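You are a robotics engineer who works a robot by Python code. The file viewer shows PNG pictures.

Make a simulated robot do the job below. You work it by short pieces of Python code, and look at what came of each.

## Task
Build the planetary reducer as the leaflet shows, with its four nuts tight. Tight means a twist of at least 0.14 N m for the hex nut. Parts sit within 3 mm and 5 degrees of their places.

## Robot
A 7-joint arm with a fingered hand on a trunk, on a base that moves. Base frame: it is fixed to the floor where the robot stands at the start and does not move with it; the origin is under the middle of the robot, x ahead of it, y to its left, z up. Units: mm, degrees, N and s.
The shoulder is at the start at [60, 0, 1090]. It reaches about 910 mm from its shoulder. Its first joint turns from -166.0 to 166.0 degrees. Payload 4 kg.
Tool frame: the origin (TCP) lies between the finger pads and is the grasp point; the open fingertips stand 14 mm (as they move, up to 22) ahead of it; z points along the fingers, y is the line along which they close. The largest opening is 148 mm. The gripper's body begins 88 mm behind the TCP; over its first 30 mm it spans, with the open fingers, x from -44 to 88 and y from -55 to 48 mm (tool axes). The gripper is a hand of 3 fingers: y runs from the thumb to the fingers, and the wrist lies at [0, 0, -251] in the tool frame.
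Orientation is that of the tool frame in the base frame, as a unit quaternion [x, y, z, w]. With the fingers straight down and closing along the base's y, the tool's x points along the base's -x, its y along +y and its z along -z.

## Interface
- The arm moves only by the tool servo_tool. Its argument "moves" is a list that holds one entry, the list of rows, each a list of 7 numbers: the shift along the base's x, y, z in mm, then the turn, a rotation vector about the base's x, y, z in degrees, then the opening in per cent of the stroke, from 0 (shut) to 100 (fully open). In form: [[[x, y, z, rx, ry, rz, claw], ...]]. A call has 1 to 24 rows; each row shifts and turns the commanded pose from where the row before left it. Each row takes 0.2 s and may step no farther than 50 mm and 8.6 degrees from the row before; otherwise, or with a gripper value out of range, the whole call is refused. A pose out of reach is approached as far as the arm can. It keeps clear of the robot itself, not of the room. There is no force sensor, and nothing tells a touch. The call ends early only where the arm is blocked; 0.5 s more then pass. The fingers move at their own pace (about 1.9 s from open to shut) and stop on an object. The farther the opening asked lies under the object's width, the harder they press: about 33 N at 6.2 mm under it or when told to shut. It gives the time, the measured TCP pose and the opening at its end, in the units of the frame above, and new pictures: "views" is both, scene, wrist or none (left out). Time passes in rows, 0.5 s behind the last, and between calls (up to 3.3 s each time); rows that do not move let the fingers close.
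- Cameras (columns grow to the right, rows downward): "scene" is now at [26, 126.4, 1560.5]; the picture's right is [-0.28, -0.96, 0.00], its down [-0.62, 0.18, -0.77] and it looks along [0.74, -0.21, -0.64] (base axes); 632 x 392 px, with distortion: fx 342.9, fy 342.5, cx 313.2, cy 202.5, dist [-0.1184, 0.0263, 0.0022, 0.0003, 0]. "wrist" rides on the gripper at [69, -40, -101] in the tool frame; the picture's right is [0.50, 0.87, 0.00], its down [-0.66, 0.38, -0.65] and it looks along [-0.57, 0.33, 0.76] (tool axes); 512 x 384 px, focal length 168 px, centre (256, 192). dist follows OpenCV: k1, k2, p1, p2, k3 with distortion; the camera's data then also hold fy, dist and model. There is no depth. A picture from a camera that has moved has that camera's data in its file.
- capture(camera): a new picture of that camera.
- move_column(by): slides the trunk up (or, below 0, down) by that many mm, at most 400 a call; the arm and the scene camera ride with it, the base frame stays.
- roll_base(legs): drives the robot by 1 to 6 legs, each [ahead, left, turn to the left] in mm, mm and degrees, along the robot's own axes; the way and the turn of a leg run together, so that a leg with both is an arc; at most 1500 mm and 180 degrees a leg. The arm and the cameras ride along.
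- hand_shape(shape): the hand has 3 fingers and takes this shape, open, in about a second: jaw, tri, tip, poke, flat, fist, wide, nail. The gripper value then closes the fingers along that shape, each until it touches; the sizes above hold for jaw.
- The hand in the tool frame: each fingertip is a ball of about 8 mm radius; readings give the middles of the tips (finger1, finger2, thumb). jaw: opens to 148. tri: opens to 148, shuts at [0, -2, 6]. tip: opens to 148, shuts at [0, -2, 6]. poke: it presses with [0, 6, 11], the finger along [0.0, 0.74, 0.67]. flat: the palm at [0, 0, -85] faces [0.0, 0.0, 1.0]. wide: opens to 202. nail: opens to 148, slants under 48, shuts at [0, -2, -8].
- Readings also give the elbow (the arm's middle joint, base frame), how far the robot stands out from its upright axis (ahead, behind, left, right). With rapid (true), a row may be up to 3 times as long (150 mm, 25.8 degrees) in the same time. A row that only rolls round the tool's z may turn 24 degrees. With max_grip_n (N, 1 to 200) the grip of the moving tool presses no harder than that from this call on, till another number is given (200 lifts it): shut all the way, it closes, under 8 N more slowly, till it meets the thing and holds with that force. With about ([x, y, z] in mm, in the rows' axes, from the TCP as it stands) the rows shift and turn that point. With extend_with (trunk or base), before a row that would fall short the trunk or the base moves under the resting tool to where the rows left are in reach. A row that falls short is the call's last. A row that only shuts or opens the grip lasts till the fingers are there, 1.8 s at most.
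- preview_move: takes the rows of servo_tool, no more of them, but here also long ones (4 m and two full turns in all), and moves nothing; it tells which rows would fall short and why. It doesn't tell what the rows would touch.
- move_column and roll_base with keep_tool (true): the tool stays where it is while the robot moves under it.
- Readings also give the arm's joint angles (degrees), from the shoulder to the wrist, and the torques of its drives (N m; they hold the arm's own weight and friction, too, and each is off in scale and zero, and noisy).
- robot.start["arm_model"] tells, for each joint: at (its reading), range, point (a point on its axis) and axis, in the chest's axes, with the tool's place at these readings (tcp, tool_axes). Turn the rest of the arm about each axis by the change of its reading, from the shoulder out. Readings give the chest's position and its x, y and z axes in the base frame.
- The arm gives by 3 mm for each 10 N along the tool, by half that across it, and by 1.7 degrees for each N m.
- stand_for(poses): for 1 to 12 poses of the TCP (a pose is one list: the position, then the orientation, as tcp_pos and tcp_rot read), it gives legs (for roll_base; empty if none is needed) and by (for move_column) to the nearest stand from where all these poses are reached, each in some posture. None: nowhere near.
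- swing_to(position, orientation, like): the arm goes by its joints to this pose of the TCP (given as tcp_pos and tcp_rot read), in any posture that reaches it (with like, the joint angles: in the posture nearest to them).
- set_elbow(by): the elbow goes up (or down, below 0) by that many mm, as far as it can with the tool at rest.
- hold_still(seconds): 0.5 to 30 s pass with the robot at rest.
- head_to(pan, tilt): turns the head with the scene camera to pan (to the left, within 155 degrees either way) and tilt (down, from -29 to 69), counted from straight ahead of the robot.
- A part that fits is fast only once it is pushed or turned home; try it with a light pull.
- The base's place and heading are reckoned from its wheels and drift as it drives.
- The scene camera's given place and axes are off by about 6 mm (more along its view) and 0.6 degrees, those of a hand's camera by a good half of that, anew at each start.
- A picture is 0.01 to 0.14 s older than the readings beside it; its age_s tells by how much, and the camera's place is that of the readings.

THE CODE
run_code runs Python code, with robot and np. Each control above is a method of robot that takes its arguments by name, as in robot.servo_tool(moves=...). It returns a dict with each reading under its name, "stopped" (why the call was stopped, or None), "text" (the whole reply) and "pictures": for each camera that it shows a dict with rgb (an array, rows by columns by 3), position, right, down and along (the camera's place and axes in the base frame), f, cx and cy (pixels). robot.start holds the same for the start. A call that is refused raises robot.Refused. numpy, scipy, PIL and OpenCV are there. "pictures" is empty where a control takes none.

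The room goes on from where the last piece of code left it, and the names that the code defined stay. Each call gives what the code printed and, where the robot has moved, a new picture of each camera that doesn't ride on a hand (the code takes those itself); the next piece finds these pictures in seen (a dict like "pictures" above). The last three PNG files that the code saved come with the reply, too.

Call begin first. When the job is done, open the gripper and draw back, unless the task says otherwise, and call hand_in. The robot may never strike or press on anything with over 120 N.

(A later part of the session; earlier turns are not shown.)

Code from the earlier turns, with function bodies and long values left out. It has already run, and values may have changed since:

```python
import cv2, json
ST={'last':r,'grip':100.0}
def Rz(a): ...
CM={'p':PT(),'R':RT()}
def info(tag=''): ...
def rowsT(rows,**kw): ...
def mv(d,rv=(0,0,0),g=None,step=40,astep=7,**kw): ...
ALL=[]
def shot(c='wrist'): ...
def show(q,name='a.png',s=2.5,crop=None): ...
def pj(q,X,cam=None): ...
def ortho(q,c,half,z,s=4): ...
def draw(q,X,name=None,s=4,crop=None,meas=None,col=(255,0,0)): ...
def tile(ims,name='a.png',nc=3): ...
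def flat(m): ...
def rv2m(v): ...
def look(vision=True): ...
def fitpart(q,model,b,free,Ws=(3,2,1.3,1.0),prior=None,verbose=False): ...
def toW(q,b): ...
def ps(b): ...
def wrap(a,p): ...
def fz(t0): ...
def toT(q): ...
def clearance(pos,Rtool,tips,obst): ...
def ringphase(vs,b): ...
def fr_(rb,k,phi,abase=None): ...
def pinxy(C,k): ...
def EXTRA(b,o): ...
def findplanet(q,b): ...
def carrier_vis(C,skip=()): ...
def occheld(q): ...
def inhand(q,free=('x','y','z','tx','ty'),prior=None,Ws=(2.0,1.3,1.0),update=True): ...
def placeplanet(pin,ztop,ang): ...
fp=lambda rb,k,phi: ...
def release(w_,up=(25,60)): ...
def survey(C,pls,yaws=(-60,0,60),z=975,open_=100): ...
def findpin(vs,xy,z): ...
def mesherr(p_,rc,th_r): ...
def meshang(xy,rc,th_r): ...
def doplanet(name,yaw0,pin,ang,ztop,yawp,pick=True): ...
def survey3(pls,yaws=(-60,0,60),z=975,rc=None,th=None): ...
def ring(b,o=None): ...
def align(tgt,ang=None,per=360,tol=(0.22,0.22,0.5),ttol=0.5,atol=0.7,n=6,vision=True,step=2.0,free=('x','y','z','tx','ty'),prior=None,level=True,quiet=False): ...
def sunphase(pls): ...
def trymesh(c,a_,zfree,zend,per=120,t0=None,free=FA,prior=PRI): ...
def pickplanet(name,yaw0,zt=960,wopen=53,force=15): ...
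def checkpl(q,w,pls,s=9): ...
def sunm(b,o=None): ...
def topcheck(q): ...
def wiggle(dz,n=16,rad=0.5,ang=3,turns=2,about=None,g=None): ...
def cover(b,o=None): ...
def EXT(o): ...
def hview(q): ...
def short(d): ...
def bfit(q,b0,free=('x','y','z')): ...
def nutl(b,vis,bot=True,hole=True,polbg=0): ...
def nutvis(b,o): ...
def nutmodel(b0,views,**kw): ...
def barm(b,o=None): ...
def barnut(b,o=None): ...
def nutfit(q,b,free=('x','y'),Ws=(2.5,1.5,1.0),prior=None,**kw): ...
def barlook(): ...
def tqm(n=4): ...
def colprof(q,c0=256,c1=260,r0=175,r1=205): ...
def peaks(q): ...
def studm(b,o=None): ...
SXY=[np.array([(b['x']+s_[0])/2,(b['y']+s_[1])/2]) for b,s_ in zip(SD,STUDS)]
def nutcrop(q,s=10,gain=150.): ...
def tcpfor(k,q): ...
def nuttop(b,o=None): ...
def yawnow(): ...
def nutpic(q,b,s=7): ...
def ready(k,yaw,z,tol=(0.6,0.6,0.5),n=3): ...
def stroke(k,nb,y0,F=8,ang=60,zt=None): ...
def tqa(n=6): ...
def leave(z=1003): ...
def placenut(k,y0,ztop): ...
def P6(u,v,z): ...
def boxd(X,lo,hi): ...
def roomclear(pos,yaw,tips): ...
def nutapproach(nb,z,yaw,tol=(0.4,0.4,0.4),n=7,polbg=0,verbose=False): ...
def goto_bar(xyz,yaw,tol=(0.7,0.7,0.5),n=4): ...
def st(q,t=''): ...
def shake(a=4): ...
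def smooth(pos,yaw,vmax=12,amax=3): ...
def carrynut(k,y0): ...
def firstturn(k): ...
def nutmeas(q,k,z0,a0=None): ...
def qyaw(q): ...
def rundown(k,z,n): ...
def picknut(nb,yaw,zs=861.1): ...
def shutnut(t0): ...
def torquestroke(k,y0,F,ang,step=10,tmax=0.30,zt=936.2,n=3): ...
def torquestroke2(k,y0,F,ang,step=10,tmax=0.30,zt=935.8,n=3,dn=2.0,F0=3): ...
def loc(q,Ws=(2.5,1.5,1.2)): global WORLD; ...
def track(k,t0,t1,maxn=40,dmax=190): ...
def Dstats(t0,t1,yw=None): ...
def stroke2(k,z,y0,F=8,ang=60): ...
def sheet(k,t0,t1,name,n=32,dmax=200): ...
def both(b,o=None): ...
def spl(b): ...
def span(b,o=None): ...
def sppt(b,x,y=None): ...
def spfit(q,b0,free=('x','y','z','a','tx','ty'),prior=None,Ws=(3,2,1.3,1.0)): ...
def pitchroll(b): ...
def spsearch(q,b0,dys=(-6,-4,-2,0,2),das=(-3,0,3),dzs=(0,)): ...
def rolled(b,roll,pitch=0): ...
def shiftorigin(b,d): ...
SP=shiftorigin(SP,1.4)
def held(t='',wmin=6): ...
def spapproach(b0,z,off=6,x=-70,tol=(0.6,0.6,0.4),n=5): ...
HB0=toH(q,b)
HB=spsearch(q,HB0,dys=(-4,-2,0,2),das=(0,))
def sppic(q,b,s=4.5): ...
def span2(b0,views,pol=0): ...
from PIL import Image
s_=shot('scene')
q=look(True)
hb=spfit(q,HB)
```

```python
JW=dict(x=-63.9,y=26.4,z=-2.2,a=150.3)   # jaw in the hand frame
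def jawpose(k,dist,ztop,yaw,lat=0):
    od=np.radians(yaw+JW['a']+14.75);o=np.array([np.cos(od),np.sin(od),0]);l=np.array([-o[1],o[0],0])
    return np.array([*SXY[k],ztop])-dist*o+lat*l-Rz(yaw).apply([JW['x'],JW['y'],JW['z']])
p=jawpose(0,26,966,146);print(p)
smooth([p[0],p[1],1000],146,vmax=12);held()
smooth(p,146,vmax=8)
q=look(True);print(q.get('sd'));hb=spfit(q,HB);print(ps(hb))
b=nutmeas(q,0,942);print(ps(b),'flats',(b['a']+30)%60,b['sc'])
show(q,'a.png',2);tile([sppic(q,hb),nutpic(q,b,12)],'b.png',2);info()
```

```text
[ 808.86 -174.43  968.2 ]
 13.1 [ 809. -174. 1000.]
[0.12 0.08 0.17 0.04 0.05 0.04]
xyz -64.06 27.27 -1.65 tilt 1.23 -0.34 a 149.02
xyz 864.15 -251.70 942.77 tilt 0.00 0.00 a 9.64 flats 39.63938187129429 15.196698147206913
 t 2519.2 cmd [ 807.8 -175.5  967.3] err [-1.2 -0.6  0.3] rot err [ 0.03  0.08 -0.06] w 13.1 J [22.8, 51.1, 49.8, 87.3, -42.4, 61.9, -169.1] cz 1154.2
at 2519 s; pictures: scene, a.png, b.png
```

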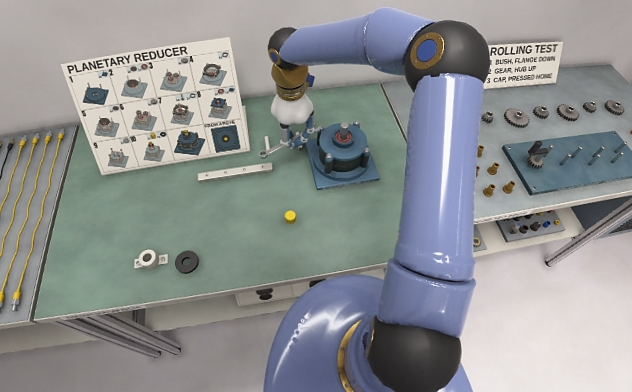

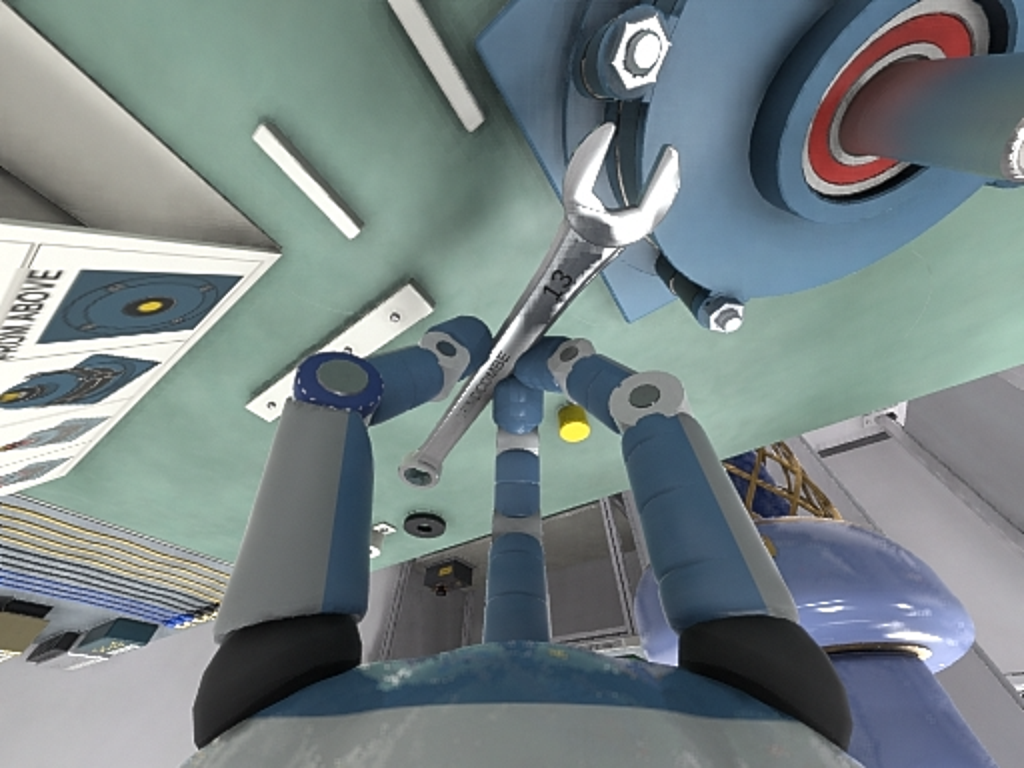

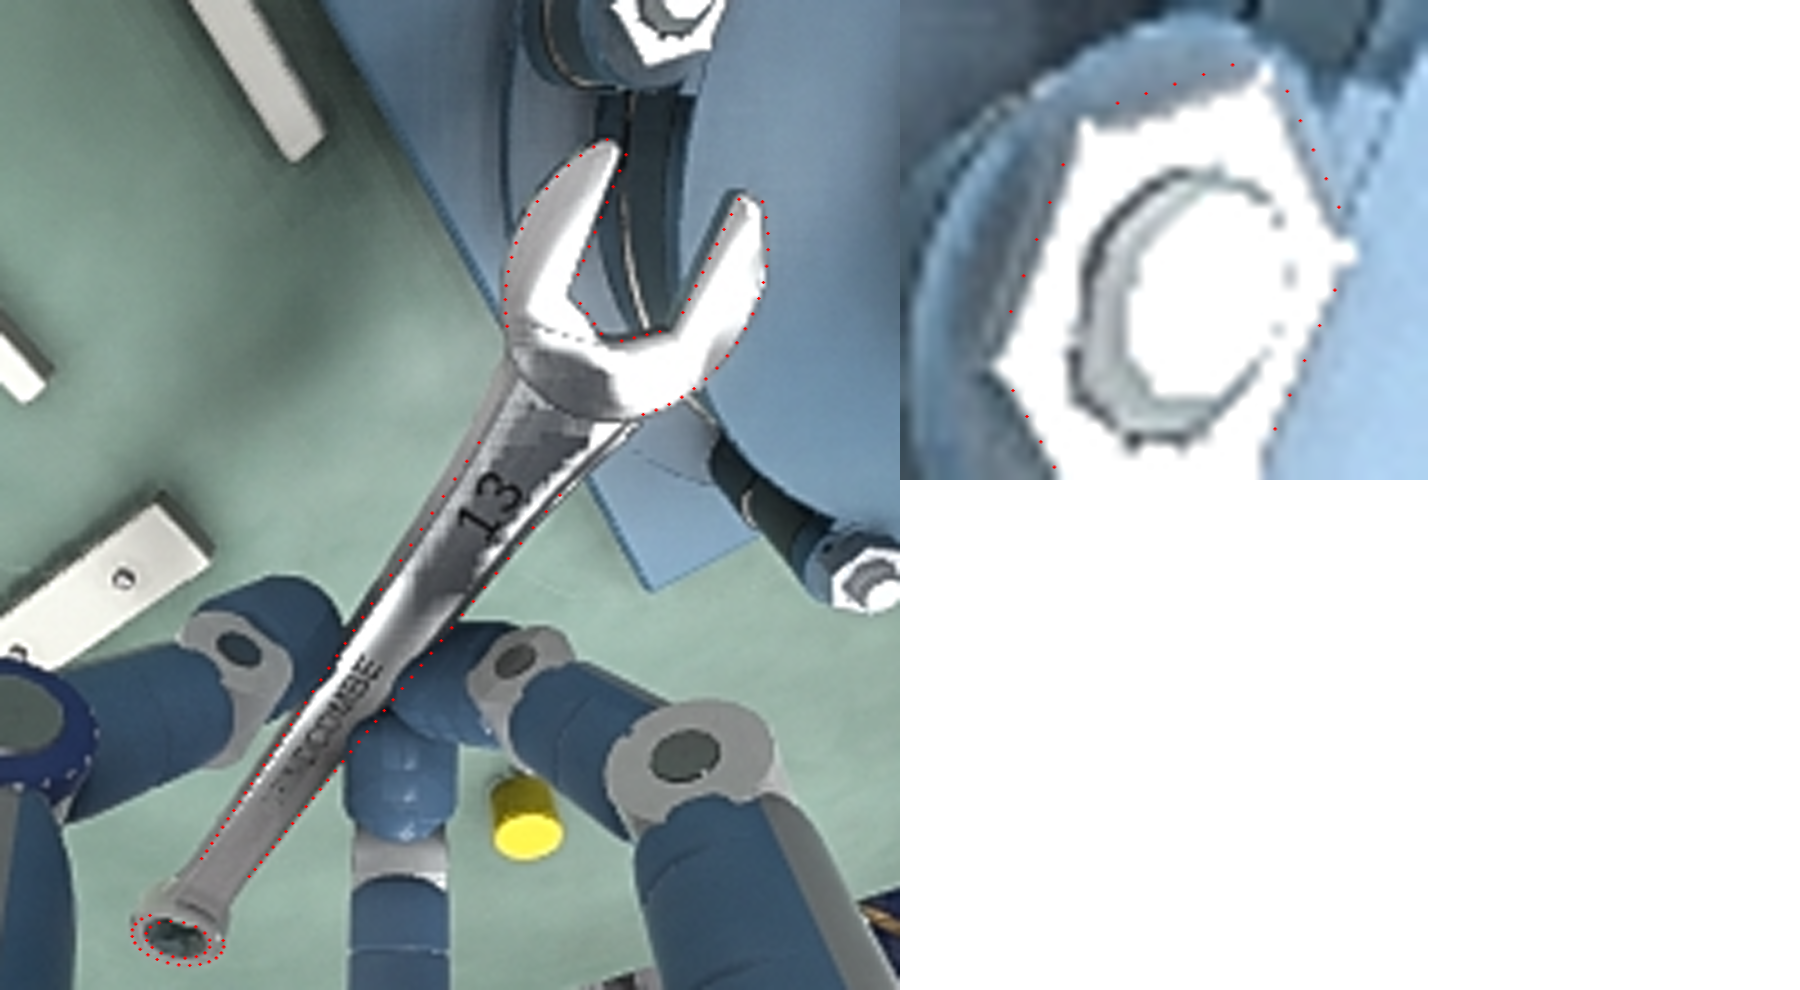

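```python
HBc=dict(hb)
def spin(q,update=True):
    global HBc
    b0=dict(HBc)
    b=fitpart(hview(q),span,b0,['x','y','z','a','tx','ty'],Ws=(2.5,1.7,1.3,1.0),prior={'z':0.4,'tx':0.7,'ty':0.5})
    if update: HBc=b
    return b
def jawerr(q,k,dist,ztop,od):
    hb=spin(q);w=toW(q,hb);o=np.array([np.cos(np.radians(od)),np.sin(np.radians(od)),0])
    c=np.array([w['x'],w['y'],w['z']]);e=np.array([*SXY[k],ztop])-dist*o-c
    ea=wrap(od-(w['a']+hb['ja']),360)
    return e,ea,c,o,hb
def jawto(k,dist,ztop,od,n=4,tol=(0.4,0.4,0.6),atol=0.8,step=2.0):
    for i in range(n+1):
        q=look(True);e,ea,c,o,hb=jawerr(q,k,dist,ztop,od)
        ok=(np.abs(e)<tol).all() and abs(ea)<atol
        if ok or i==n: break
        e=np.where(np.abs(e)<1.5,0.75*e,e);off=c-CM['p'];rv=np.array([0,0,ea if abs(ea)>0.4 else 0])
        mv(e+off-rv2m(rv)@off,rv,step=step if np.linalg.norm(e)<12 else 5,astep=3)
    print(' jaw',i,'along %.2f lat %.2f z %.2f a %.2f'%(e@o,e@[-o[1],o[0],0],e[2],ea),'|',ps(hb),'t',ST['last']['clock'])
    return q,hb
q,hb=jawto(0,21,945,309.6)
b=nutmeas(q,0,942.7,9.6);print(ps(b),'flats',(b['a']+30)%60,b['sc'])
show(q,'a.png',2);tile([sppic(q,hb),nutpic(q,b,12)],'b.png',2);info()
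```

```text
jaw 4 along -0.55 lat 1.06 z -0.53 a -0.25 | xyz -64.21 27.10 -1.20 tilt 1.95 -0.56 a 149.08 t 2522.0
xyz 864.16 -251.71 942.67 tilt 0.00 0.00 a 2.02 flats 32.021839816690225 14.089825983326206
 t 2522.0 cmd [ 812.2 -178.2  946.7] err [-0.2 -1.1  0.6] rot err [-0.05  0.08 -0.06] w 13.1 J [22.1, 53.3, 48.4, 86.9, -43.8, 60.0, -168.9] cz 1154.2
at 2522 s; pictures: scene, a.png, b.png
```

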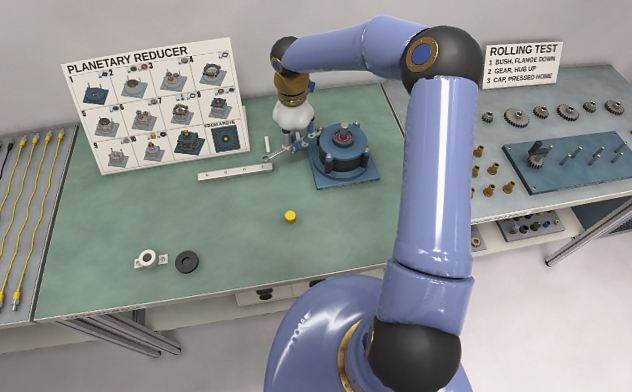

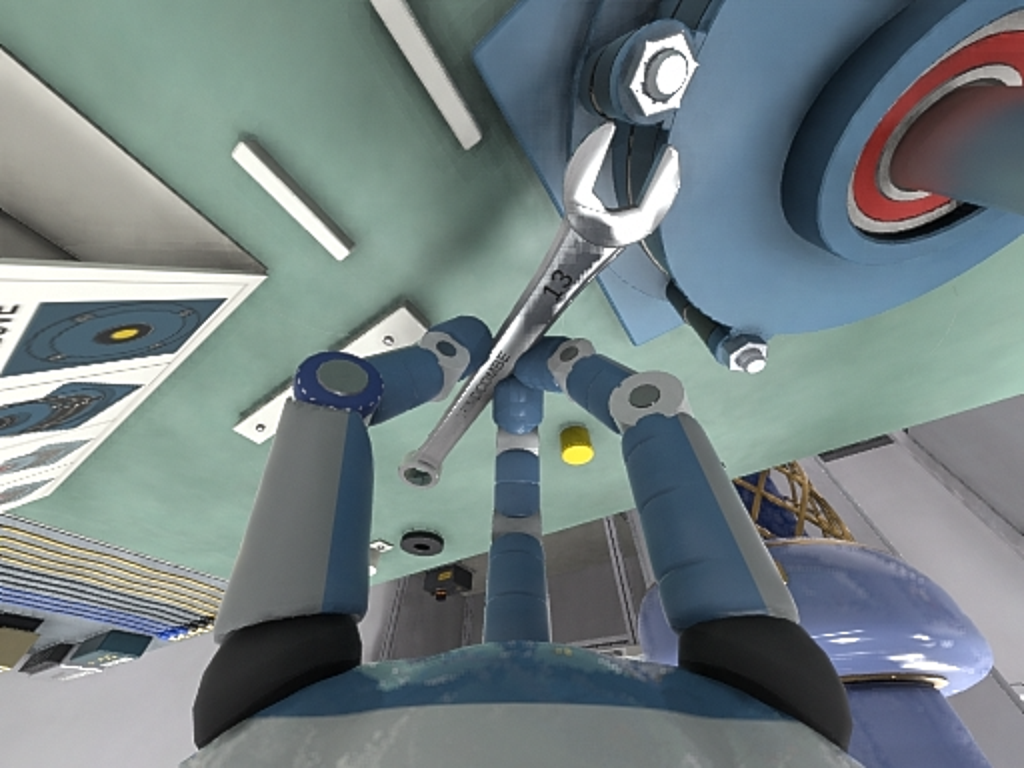

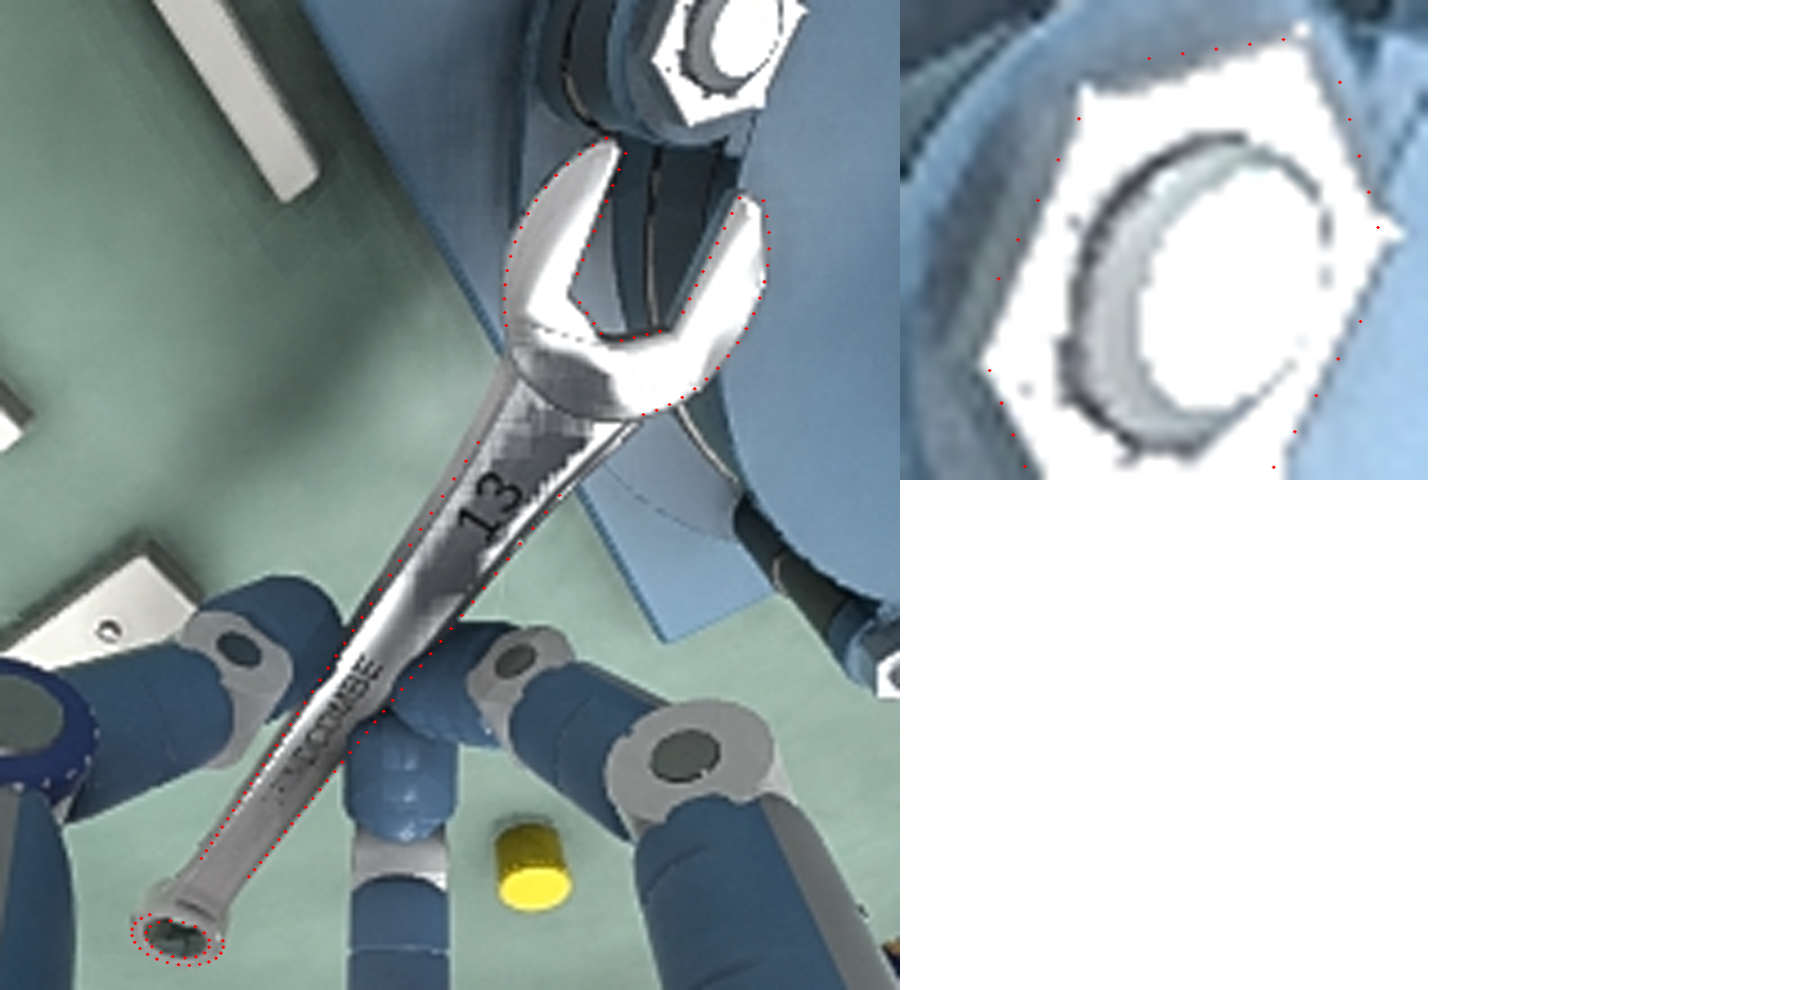

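```python
def hexang(q,k,z=942.5,pic=False):
    "vertex angle of nut k by the six-fold pattern of its rim; the centre is refined"
    g=cv2.GaussianBlur(q['rgb'].astype(np.float32)@np.array([0.6,0.3,0.1],np.float32),(0,0),0.4)
    th=np.radians(np.arange(0,360,3.));best=None
    for dx in np.arange(-0.9,0.91,0.3):
      for dy in np.arange(-0.9,0.91,0.3):
        c=np.array([SXY[k][0]+dx,SXY[k][1]+dy,z]);s=0
        for r in (6.6,6.9,7.2):
            m=pj(q,c+r*np.stack([np.cos(th),np.sin(th),0*th],1)).astype(np.float32)
            v=cv2.remap(g,m[None,:,0],m[None,:,1],cv2.INTER_LINEAR)[0];s=s+(v*np.exp(6j*th)).mean()/3
        if best is None or abs(s)>abs(best[0]): best=(s,c)
    s,c=best;a=(np.degrees(np.angle(s))/6)%60
    if not pic: return a,abs(s),c
    S=14;im=ortho(q,c,13,z,s=S).copy()
    V=[(int((13-7.5*np.sin(np.radians(a+60*i)))*S),int((13-7.5*np.cos(np.radians(a+60*i)))*S)) for i in range(7)]
    for i in range(6): cv2.circle(im,V[i],3,(255,0,0),-1)
    cv2.putText(im,'n%d t%d a%.1f s%.0f'%(k,q['r']['clock'],a,abs(s)),(3,18),cv2.FONT_HERSHEY_SIMPLEX,0.6,(255,255,0),2)
    return a,abs(s),c,im
W=[x for x in ALL if x['cam']=='wrist'][-6:]
ims=[]
for q_ in W:
    a,s,c,im=hexang(q_,0,942.5,True);print(round(a,1),round(s,1),c[:2]-SXY[0]);ims.append(im)
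tile(ims,'a.png',3)
```

```text
9.3 22.7 [-0.3  0. ]
9.3 22.9 [-0.3  0. ]
9.9 21.5 [-0.3  0. ]
9.8 21.8 [0. 0.]
9.9 22.7 [0. 0.]
9.9 22.7 [-0.3 -0.3]
at 2522 s; pictures: a.png
```

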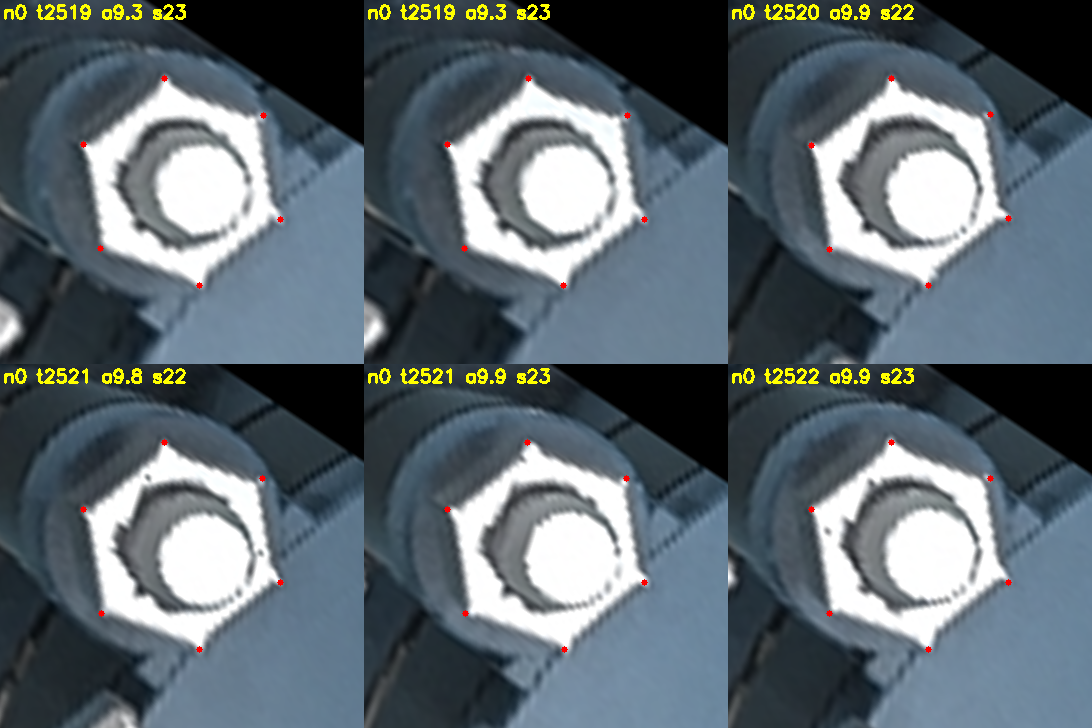

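```python
def spin(q,update=True):
    global HBc
    b0=dict(HBc);b0['z']=0.5*(b0['z']+ZREF);b0['tx']*=0.7;b0['ty']*=0.7
    b=fitpart(hview(q),span,b0,['x','y','z','a','tx','ty'],Ws=(2.5,1.7,1.3,1.0),prior={'z':0.25,'tx':0.6,'ty':0.4})
    if update: HBc=b
    return b
ZREF=-2.2
def jawpic(q,s=6): 
    return draw(hview(q),flat(span(HBc))[0],None,s=s,crop=(268,20,356,130))
q,hb=jawto(0,16,944,309.7,n=2)
T0=tqa(3).mean(0);ims=[jawpic(q)]
for d in (12,9,6):
    e,ea,c,o,hb=jawerr(q,0,d,944,309.7);al=e@o;mv(al*o+0.6*(e-al*o),step=1.0)
    q=look(True);e,ea,c,o,hb=jawerr(q,0,0,944,309.7);f=fz(T0)
    print(d,'along %.2f lat %.2f z %.2f a %.2f'%(e@o,e@[-o[1],o[0],0],e[2],ea),'|',ps(hb),f.round(2));ims.append(jawpic(q))
    if np.linalg.norm(f[:3])>7: break
tile(ims,'a.png',4)
```

```text
jaw 2 along 0.63 lat 0.08 z -0.27 a -0.07 | xyz -64.06 27.18 -1.92 tilt 1.14 -0.35 a 148.91 t 2523.4
12 along 12.77 lat -0.72 z 0.84 a 0.62 | xyz -63.89 27.35 -2.16 tilt 0.60 -0.15 a 148.26 [-2.37  4.13 -0.67 -0.14 -0.18 -0.03]
9 along 11.92 lat -1.06 z -0.76 a 0.63 | xyz -64.09 27.10 -2.14 tilt -0.41 -0.47 a 148.04 [-4.51  7.86  0.09 -0.07 -0.09  0.05]
at 2527 s; pictures: scene, a.png
```

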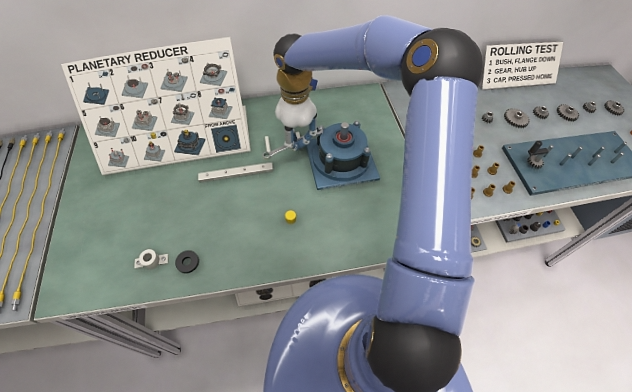

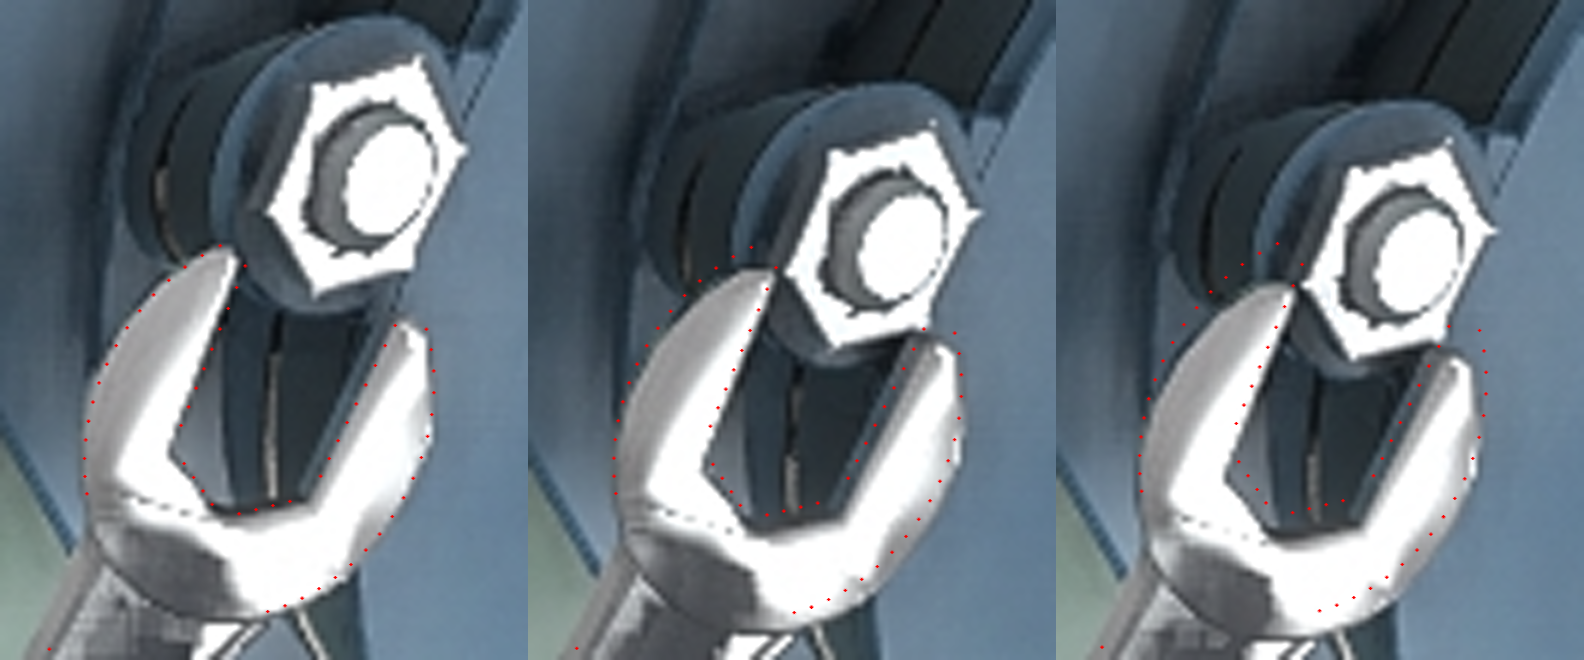

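```python
def spin(q,update=True,search=True):
    global HBc
    h=hview(q);best=None;ax=np.array([np.cos(np.radians(HBc['a'])),np.sin(np.radians(HBc['a']))])
    for s in ((0,-2,2,-4) if search else (0,)):
        b0=dict(HBc);b0['z']=0.5*(b0['z']+ZREF);b0['tx']*=0.7;b0['ty']*=0.7;b0['x']+=s*ax[0];b0['y']+=s*ax[1]
        b=fitpart(h,span,b0,['x','y','z','a','tx','ty'],Ws=(2.5,1.7,1.3,1.0),prior={'z':0.25,'tx':0.6,'ty':0.4})
        r,w,_=h['_r'];b['sc']=(w/(1+(r/0.4)**2)).sum()
        if best is None or b['sc']>best['sc']: best=b
    if update: HBc=best
    return best
def jawrep(k,od,ztop=944,tag=''):
    q=look(True);e,ea,c,o,hb=jawerr(q,k,0,ztop,od);f=fz(T0);l=np.array([-o[1],o[0],0])
    print(tag,'along %.2f lat %.2f z %.2f a %.2f'%(e@o,e@l,e[2],ea),'|',ps(hb),'sc %.0f'%hb['sc'],'F al %.1f lat %.1f z %.1f Mz %.2f'%(f[:3]@o,f[:3]@l,f[2],f[5]),'w',ST['last']['gripper_width'])
    return q,e,ea,c,o,l,f
def latwig(o,adv,amp=1.0,n=12,cyc=1.5,lat=0,dz=0):
    l=np.array([-o[1],o[0],0]);t_=np.linspace(0,1,n+1)
    X=adv*t_[:,None]*o+(amp*np.sin(2*np.pi*cyc*t_)+lat*np.minimum(1,t_*4))[:,None]*l+dz*t_[:,None]*np.array([0,0,1])
    return rowsT([list(d)+[0,0,0,ST['grip']] for d in np.diff(X,axis=0)])
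q,e,ea,c,o,l,f=jawrep(0,309.7);ims=[jawpic(q)]
latwig(o,0.0,amp=-1.0,lat=-0.5)
q,e,ea,c,o,l,f=jawrep(0,309.7);ims.append(jawpic(q))
tile(ims,'a.png',4)
```

```text
along 13.45 lat -1.46 z -0.71 a 0.51 | xyz -62.75 26.30 -2.20 tilt -0.24 -0.23 a 148.16 sc 42 F al -8.9 lat 1.6 z 0.1 Mz 0.05 w 12.4
 along 14.75 lat -1.43 z -0.62 a 0.22 | xyz -61.41 25.39 -2.27 tilt -0.11 0.04 a 148.45 sc 42 F al -8.2 lat 0.3 z 0.2 Mz 0.06 w 12.4
at 2530 s; pictures: scene, a.png
```

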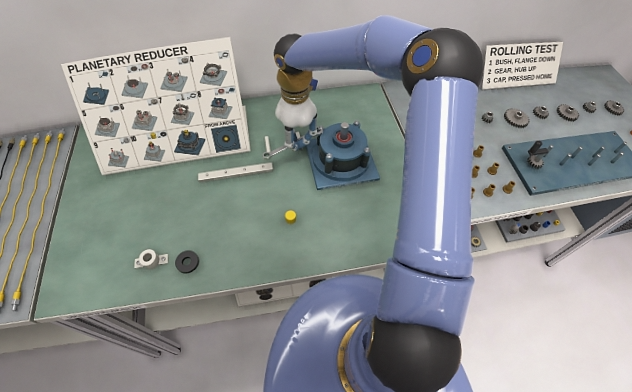

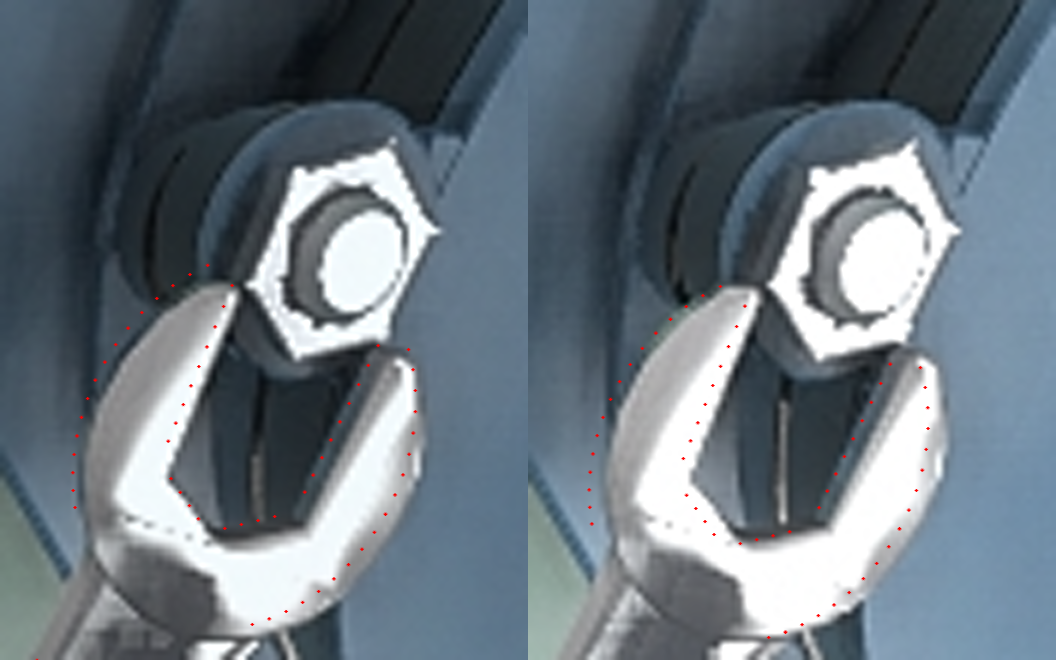

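```python
mv(-7*o,step=1.5)
q=look(True);print(q['r']['fingertips'],q['r']['gripper_width'],fz(T0).round(2))
h=hview(q);res=[]
for dx in (-2,0,2):
  for dy in (-1.5,0,1.5):
    b0=dict(HBc,x=-63.3+dx,y=27.3+dy,z=-2.2,tx=0,ty=0,a=148.3)
    b=fitpart(h,span,b0,['x','y','z','a','tx','ty'],Ws=(2.5,1.7,1.3,1.0),prior={'z':0.6,'tx':1.5,'ty':1})
    r,w,_=h['_r'];b['sc']=(w/(1+(r/0.4)**2)).sum();res.append(b);print(ps(b),b['sc'].round(1))
HBc=max(res,key=lambda b:b['sc'])
show(q,'a.png',2);tile([sppic(q,HBc),jawpic(q,8)],'b.png',2)
```

```text
[[1.3, 3.4, 3.6], [-5.7, 3.1, 2.9], [-0.6, -17.2, 4.8]] 12.4 [ 0.92 -0.17 -0.83  0.02  0.17  0.03]
xyz -64.95 26.12 -1.95 tilt 1.37 -0.39 a 148.55 37.0
xyz -64.81 27.09 -2.22 tilt 0.82 -0.27 a 148.13 36.3
xyz -65.25 28.86 -2.28 tilt -0.62 0.26 a 147.79 32.4
xyz -62.88 26.20 -2.01 tilt 1.57 -0.05 a 148.21 36.6
xyz -62.84 28.10 -2.67 tilt -0.48 0.66 a 147.43 48.1
xyz -62.23 28.47 -1.73 tilt 1.59 -0.15 a 147.71 40.3
xyz -60.38 25.44 -2.29 tilt 1.13 0.76 a 148.25 43.0
xyz -61.50 27.75 -2.71 tilt -0.52 1.00 a 147.60 38.9
xyz -61.65 28.95 -2.27 tilt 0.30 0.33 a 148.15 38.0
at 2531 s; pictures: scene, a.png, b.png
```

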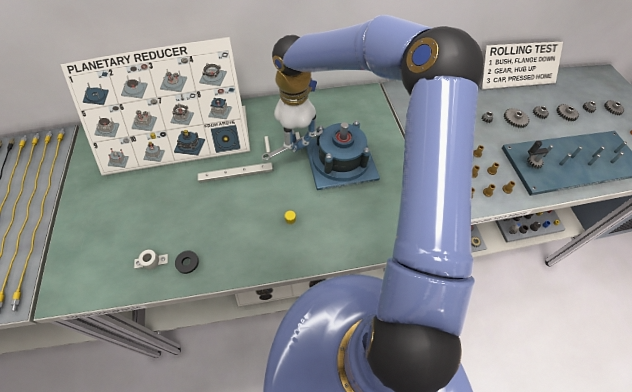

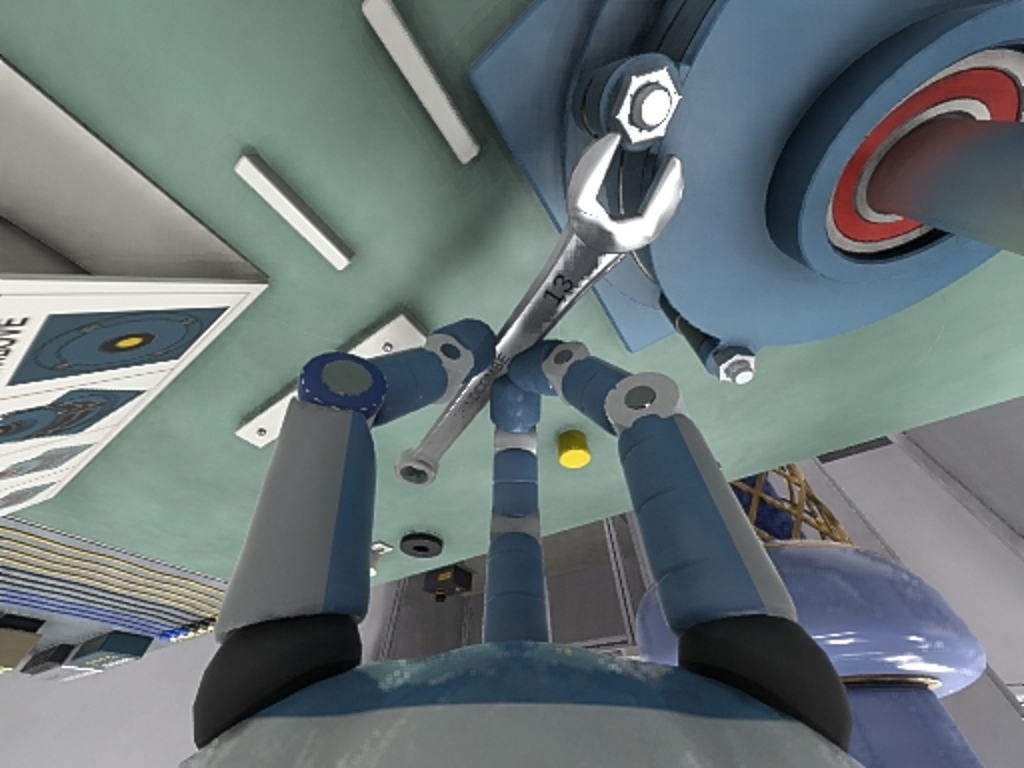

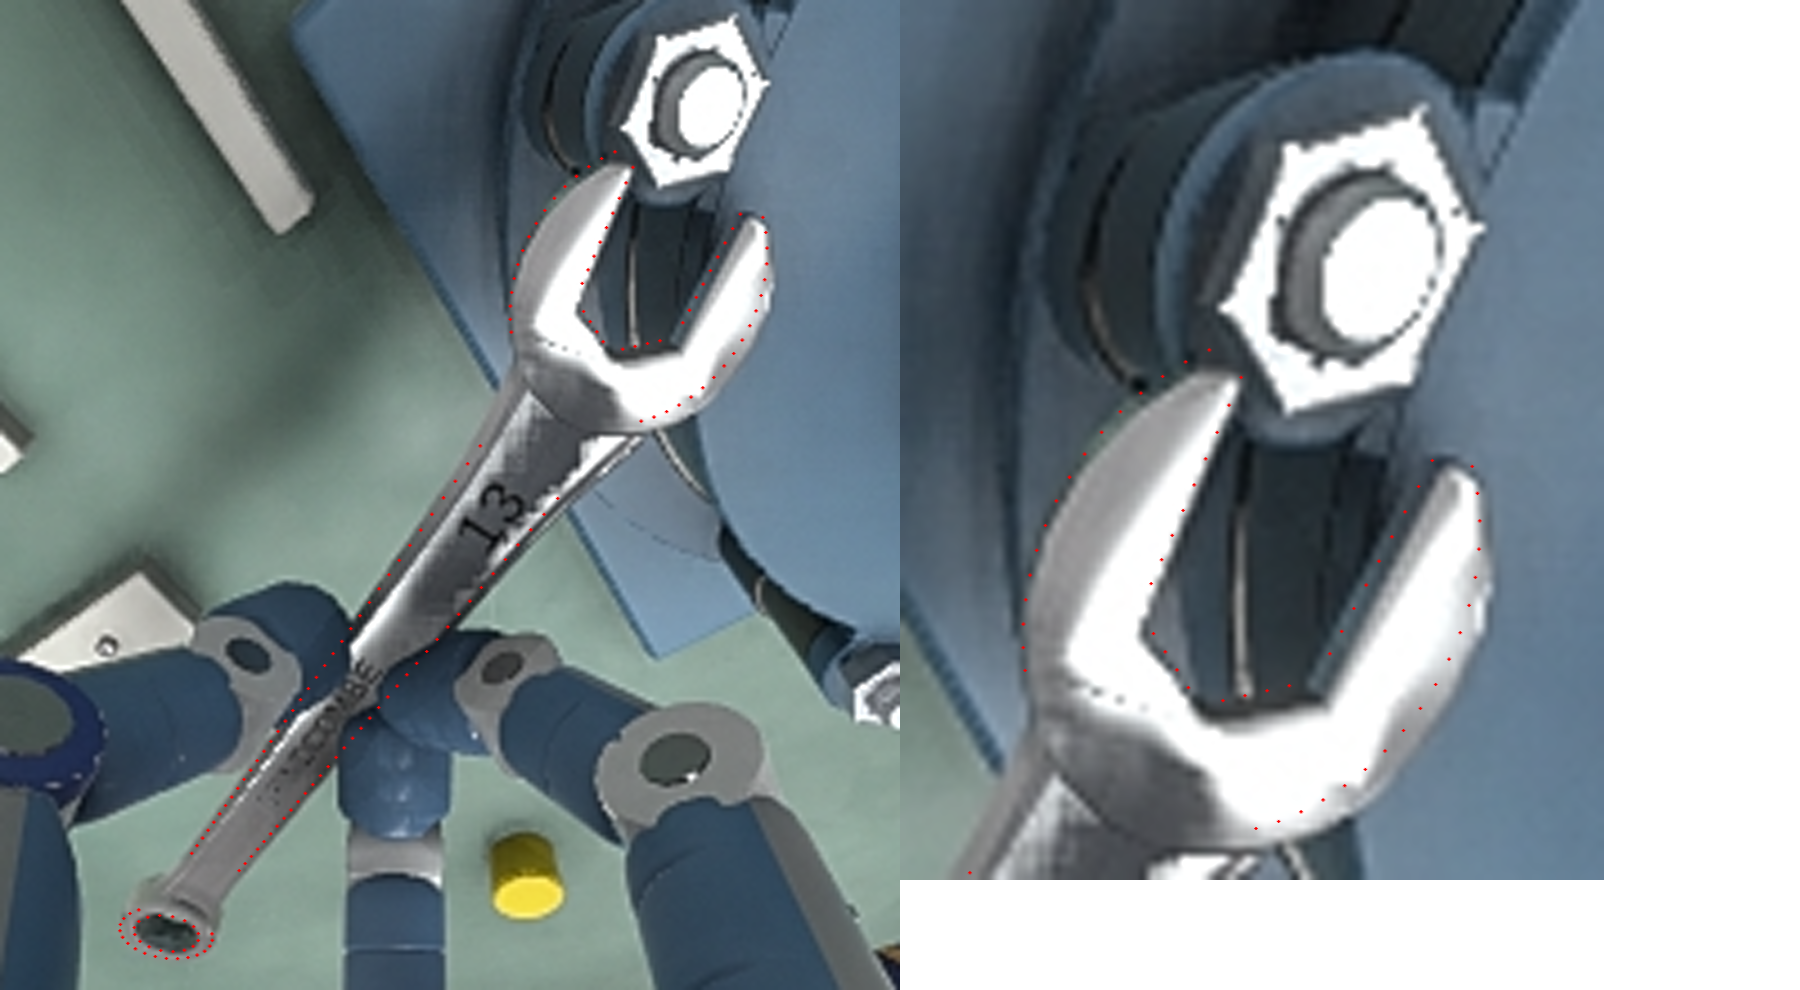

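```python
W=[x for x in ALL if x['cam']=='wrist' and x['r']['clock']>2470]
for i,x in enumerate(W): print(i,x['r']['clock'],x['r']['gripper_width'],x['r']['fingertips'],x['tcp'].round(1))
print(hexang(q,0))
```

```text
0 2474.0 9.0 [[6.8, 5.3, -8.9], [-6.5, 4.8, -8.2], [-0.1, -20.3, -8.0]] [ 927.  -152.8  879.7]
1 2475.4 9.0 [[6.8, 5.3, -8.9], [-6.5, 4.8, -8.2], [-0.1, -20.3, -8.0]] [ 927.4 -152.9  867.5]
2 2476.7 9.0 [[6.8, 5.3, -8.9], [-6.5, 4.8, -8.2], [-0.1, -20.3, -8.0]] [ 927.3 -151.5  867.7]
3 2477.3 9.0 [[6.8, 5.3, -8.9], [-6.5, 4.8, -8.2], [-0.1, -20.3, -8.0]] [ 926.7 -153.2  866.2]
4 2478.0 8.9 [[5.9, 4.0, -6.9], [-6.4, 4.3, -7.9], [-0.1, -20.3, -8.0]] [ 926.2 -153.   863.6]
5 2478.3 9.0 [[5.9, 4.0, -6.9], [-6.4, 4.3, -7.9], [-0.1, -20.3, -8.0]] [ 926.6 -152.8  863.3]
6 2480.7 38.3 [[24.0, 14.1, -8.6], [-25.7, 13.4, -7.5], [0.3, -28.1, -8.6]] [ 925.3 -152.2  877.4]
7 2490.6 41.8 [[24.8, 14.7, 6.0], [-25.1, 13.7, 6.0], [0.0, -28.8, 6.2]] [ 928.2 -153.5  895.2]
8 2491.5 41.8 [[24.8, 14.7, 6.0], [-25.1, 13.7, 6.0], [0.0, -28.8, 6.2]] [ 925.1 -151.3  886. ]
9 2491.9 41.8 [[24.8, 14.7, 6.0], [-25.1, 13.7, 6.0], [0.0, -28.8, 6.2]] [ 926.5 -151.2  887.2]
10 2492.9 41.8 [[24.8, 14.7, 6.0], [-25.1, 13.7, 6.0], [0.0, -28.8, 6.2]] [ 926.6 -151.2  886.9]
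11 2494.6 41.8 [[24.8, 14.7, 6.0], [-25.1, 13.7, 6.0], [0.0, -28.8, 6.2]] [ 925.4 -151.8  872.1]
12 2495.1 41.8 [[24.8, 14.7, 6.0], [-25.1, 13.7, 6.0], [0.0, -28.8, 6.2]] [ 923.7 -152.2  870.7]
13 2495.7 41.8 [[24.8, 14.7, 6.0], [-25.1, 13.7, 6.0], [0.0, -28.8, 6.2]] [ 924.3 -152.2  869.5]
14 2496.1 41.8 [[24.8, 14.7, 6.0], [-25.1, 13.7, 6.0], [0.0, -28.8, 6.2]] [ 925.1 -150.8  871.5]
15 2496.6 41.8 [[24.8, 14.7, 6.0], [-25.1, 13.7, 6.0], [0.0, -28.8, 6.2]] [ 923.  -151.8  870.9]
16 2499.1 13.5 [[4.8, 5.4, 4.8], [-8.6, 5.3, 4.1], [0.7, -18.5, 6.6]] [ 925.9 -151.5  870. ]
17 2501.0 13.0 [[3.9, 5.1, 5.2], [-7.3, 4.3, 3.3], [0.7, -18.5, 6.6]] [ 925.5 -152.8  875.4]
18 2501.0 13.0 [[3.9, 5.1, 5.2], [-7.3, 4.3, 3.3], [0.7, -18.5, 6.6]] [ 925.5 -152.8  875.4]
19 2506.2 13.1 [[3.9, 5.1, 5.2], [-5.8, 4.7, 2.5], [0.7, -18.5, 6.6]] [ 915.6 -188.6 1012.2]
20 2514.0 13.2 [[3.9, 5.1, 5.2], [-5.8, 4.7, 2.5], [0.7, -18.5, 6.6]] [ 902.9 -190.7 1001.1]
21 2519.2 13.1 [[3.9, 5.1, 5.2], [-5.8, 4.7, 2.5], [0.7, -18.5, 6.6]] [ 806.6 -176.1  967.7]
22 2519.2 13.1 [[3.9, 5.1, 5.2], [-5.8, 4.7, 2.5], [0.7, -18.5, 6.6]] [ 806.6 -176.1  967.7]
23 2520.6 13.1 [[3.9, 5.1, 5.2], [-5.8, 4.7, 2.5], [0.7, -18.5, 6.6]] [ 813.1 -175.   948. ]
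24 2521.1 13.1 [[3.9, 5.1, 5.2], [-5.8, 4.7, 2.5], [0.7, -18.5, 6.6]] [ 814.  -177.1  947.1]
25 2521.6 13.1 [[3.9, 5.1, 5.2], [-5.8, 4.7, 2.5], [0.7, -18.5, 6.6]] [ 813.3 -177.8  948.6]
26 2522.0 13.1 [[3.9, 5.1, 5.2], [-5.8, 4.7, 2.5], [0.7, -18.5, 6.6]] [ 812.  -179.4  947.4]
27 2522.0 13.1 [[3.9, 5.1, 5.2], [-5.8, 4.7, 2.5], [0.7, -18.5, 6.6]] [ 812.  -179.4  947.4]
28 2523.1 13.1 [[3.9, 5.1, 5.2], [-5.8, 4.7, 2.5], [0.7, -18.5, 6.6]] [ 815.3 -182.4  945.7]
29 2523.4 13.1 [[3.9, 5.1, 5.2], [-5.8, 4.7, 2.5], [0.7, -18.5, 6.6]] [ 814.6 -180.8  947.6]
30 2526.2 12.5 [[1.3, 3.4, 3.6], [-6.8, 3.8, 2.7], [-0.6, -17.2, 4.8]] [ 819.8 -185.1  945.6]
31 2527.3 12.4 [[1.3, 3.4, 3.6], [-6.8, 3.8, 2.7], [-0.6, -17.2, 4.8]] [ 819.3 -184.6  948.4]
32 2527.3 12.4 [[1.3, 3.4, 3.6], [-6.8, 3.8, 2.7], [-0.6, -17.2, 4.8]] [ 819.3 -184.6  948.4]
33 2529.9 12.4 [[1.3, 3.4, 3.6], [-6.8, 3.8, 2.7], [-0.6, -17.2, 4.8]] [ 819.1 -185.   948.4]
34 2531.3 12.4 [[1.3, 3.4, 3.6], [-5.7, 3.1, 2.9], [-0.6, -17.2, 4.8]] [ 816.2 -181.8  946.9]
(np.float64(10.038579793507017), np.float64(22.708314491490974), array([ 864.14, -251.65,  942.5 ]))
at 2531 s; pictures: none, as the robot has not moved
```

```python
def jawortho(q,b,half=(20,20),s=12,gain=1.0):
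    "view along the jaw (opening up), at the plane of the top face"
    h=hview(q);od=np.radians(b['a']+14.75);o=np.array([np.cos(od),np.sin(od),0]);l=np.array([-o[1],o[0],0])
    a=half[0]-(np.arange(int(2*half[0]*s))+0.5)/s;bb=half[1]-(np.arange(int(2*half[1]*s))+0.5)/s
    A,B=np.meshgrid(a,bb,indexing='ij');X=np.array([b['x'],b['y'],b['z']])+A[...,None]*o+B[...,None]*l
    m=pj(h,X).astype(np.float32);im=cv2.remap(q['rgb'],m[...,0],m[...,1],cv2.INTER_CUBIC)
    return im
def marks(im,half,s):
    im=im.copy()
    for y in (-6.75,6.75):
        for x in np.arange(-4,20,2): cv2.circle(im,(int((half[1]-y)*s),int((half[0]-x)*s)),1,(255,0,0),-1)
    cv2.circle(im,(int(half[1]*s),int(half[0]*s)),2,(255,0,0),-1);return im
bA=dict(HB0);ims=[]
for i,b in((15,HB0),(17,dict(HB,z=-2.8,x=-63.9,y=27.7)),(22,dict(HB,x=-64.1,y=27.4,z=-2.4,a=149)),(29,dict(HB,x=-64.1,y=27.4,z=-2.4,a=149)),(31,dict(HB,x=-61.2,y=27.0,z=-2.6,a=147.7)),(34,dict(HB,x=-61.5,y=27.6,z=-2.6,a=147.5))):
    ims.append(marks(jawortho(W[i],b,(24,19),12),(24,19),12))
tile(ims,'a.png',3)
```

```text
at 2531 s; pictures: a.png
```

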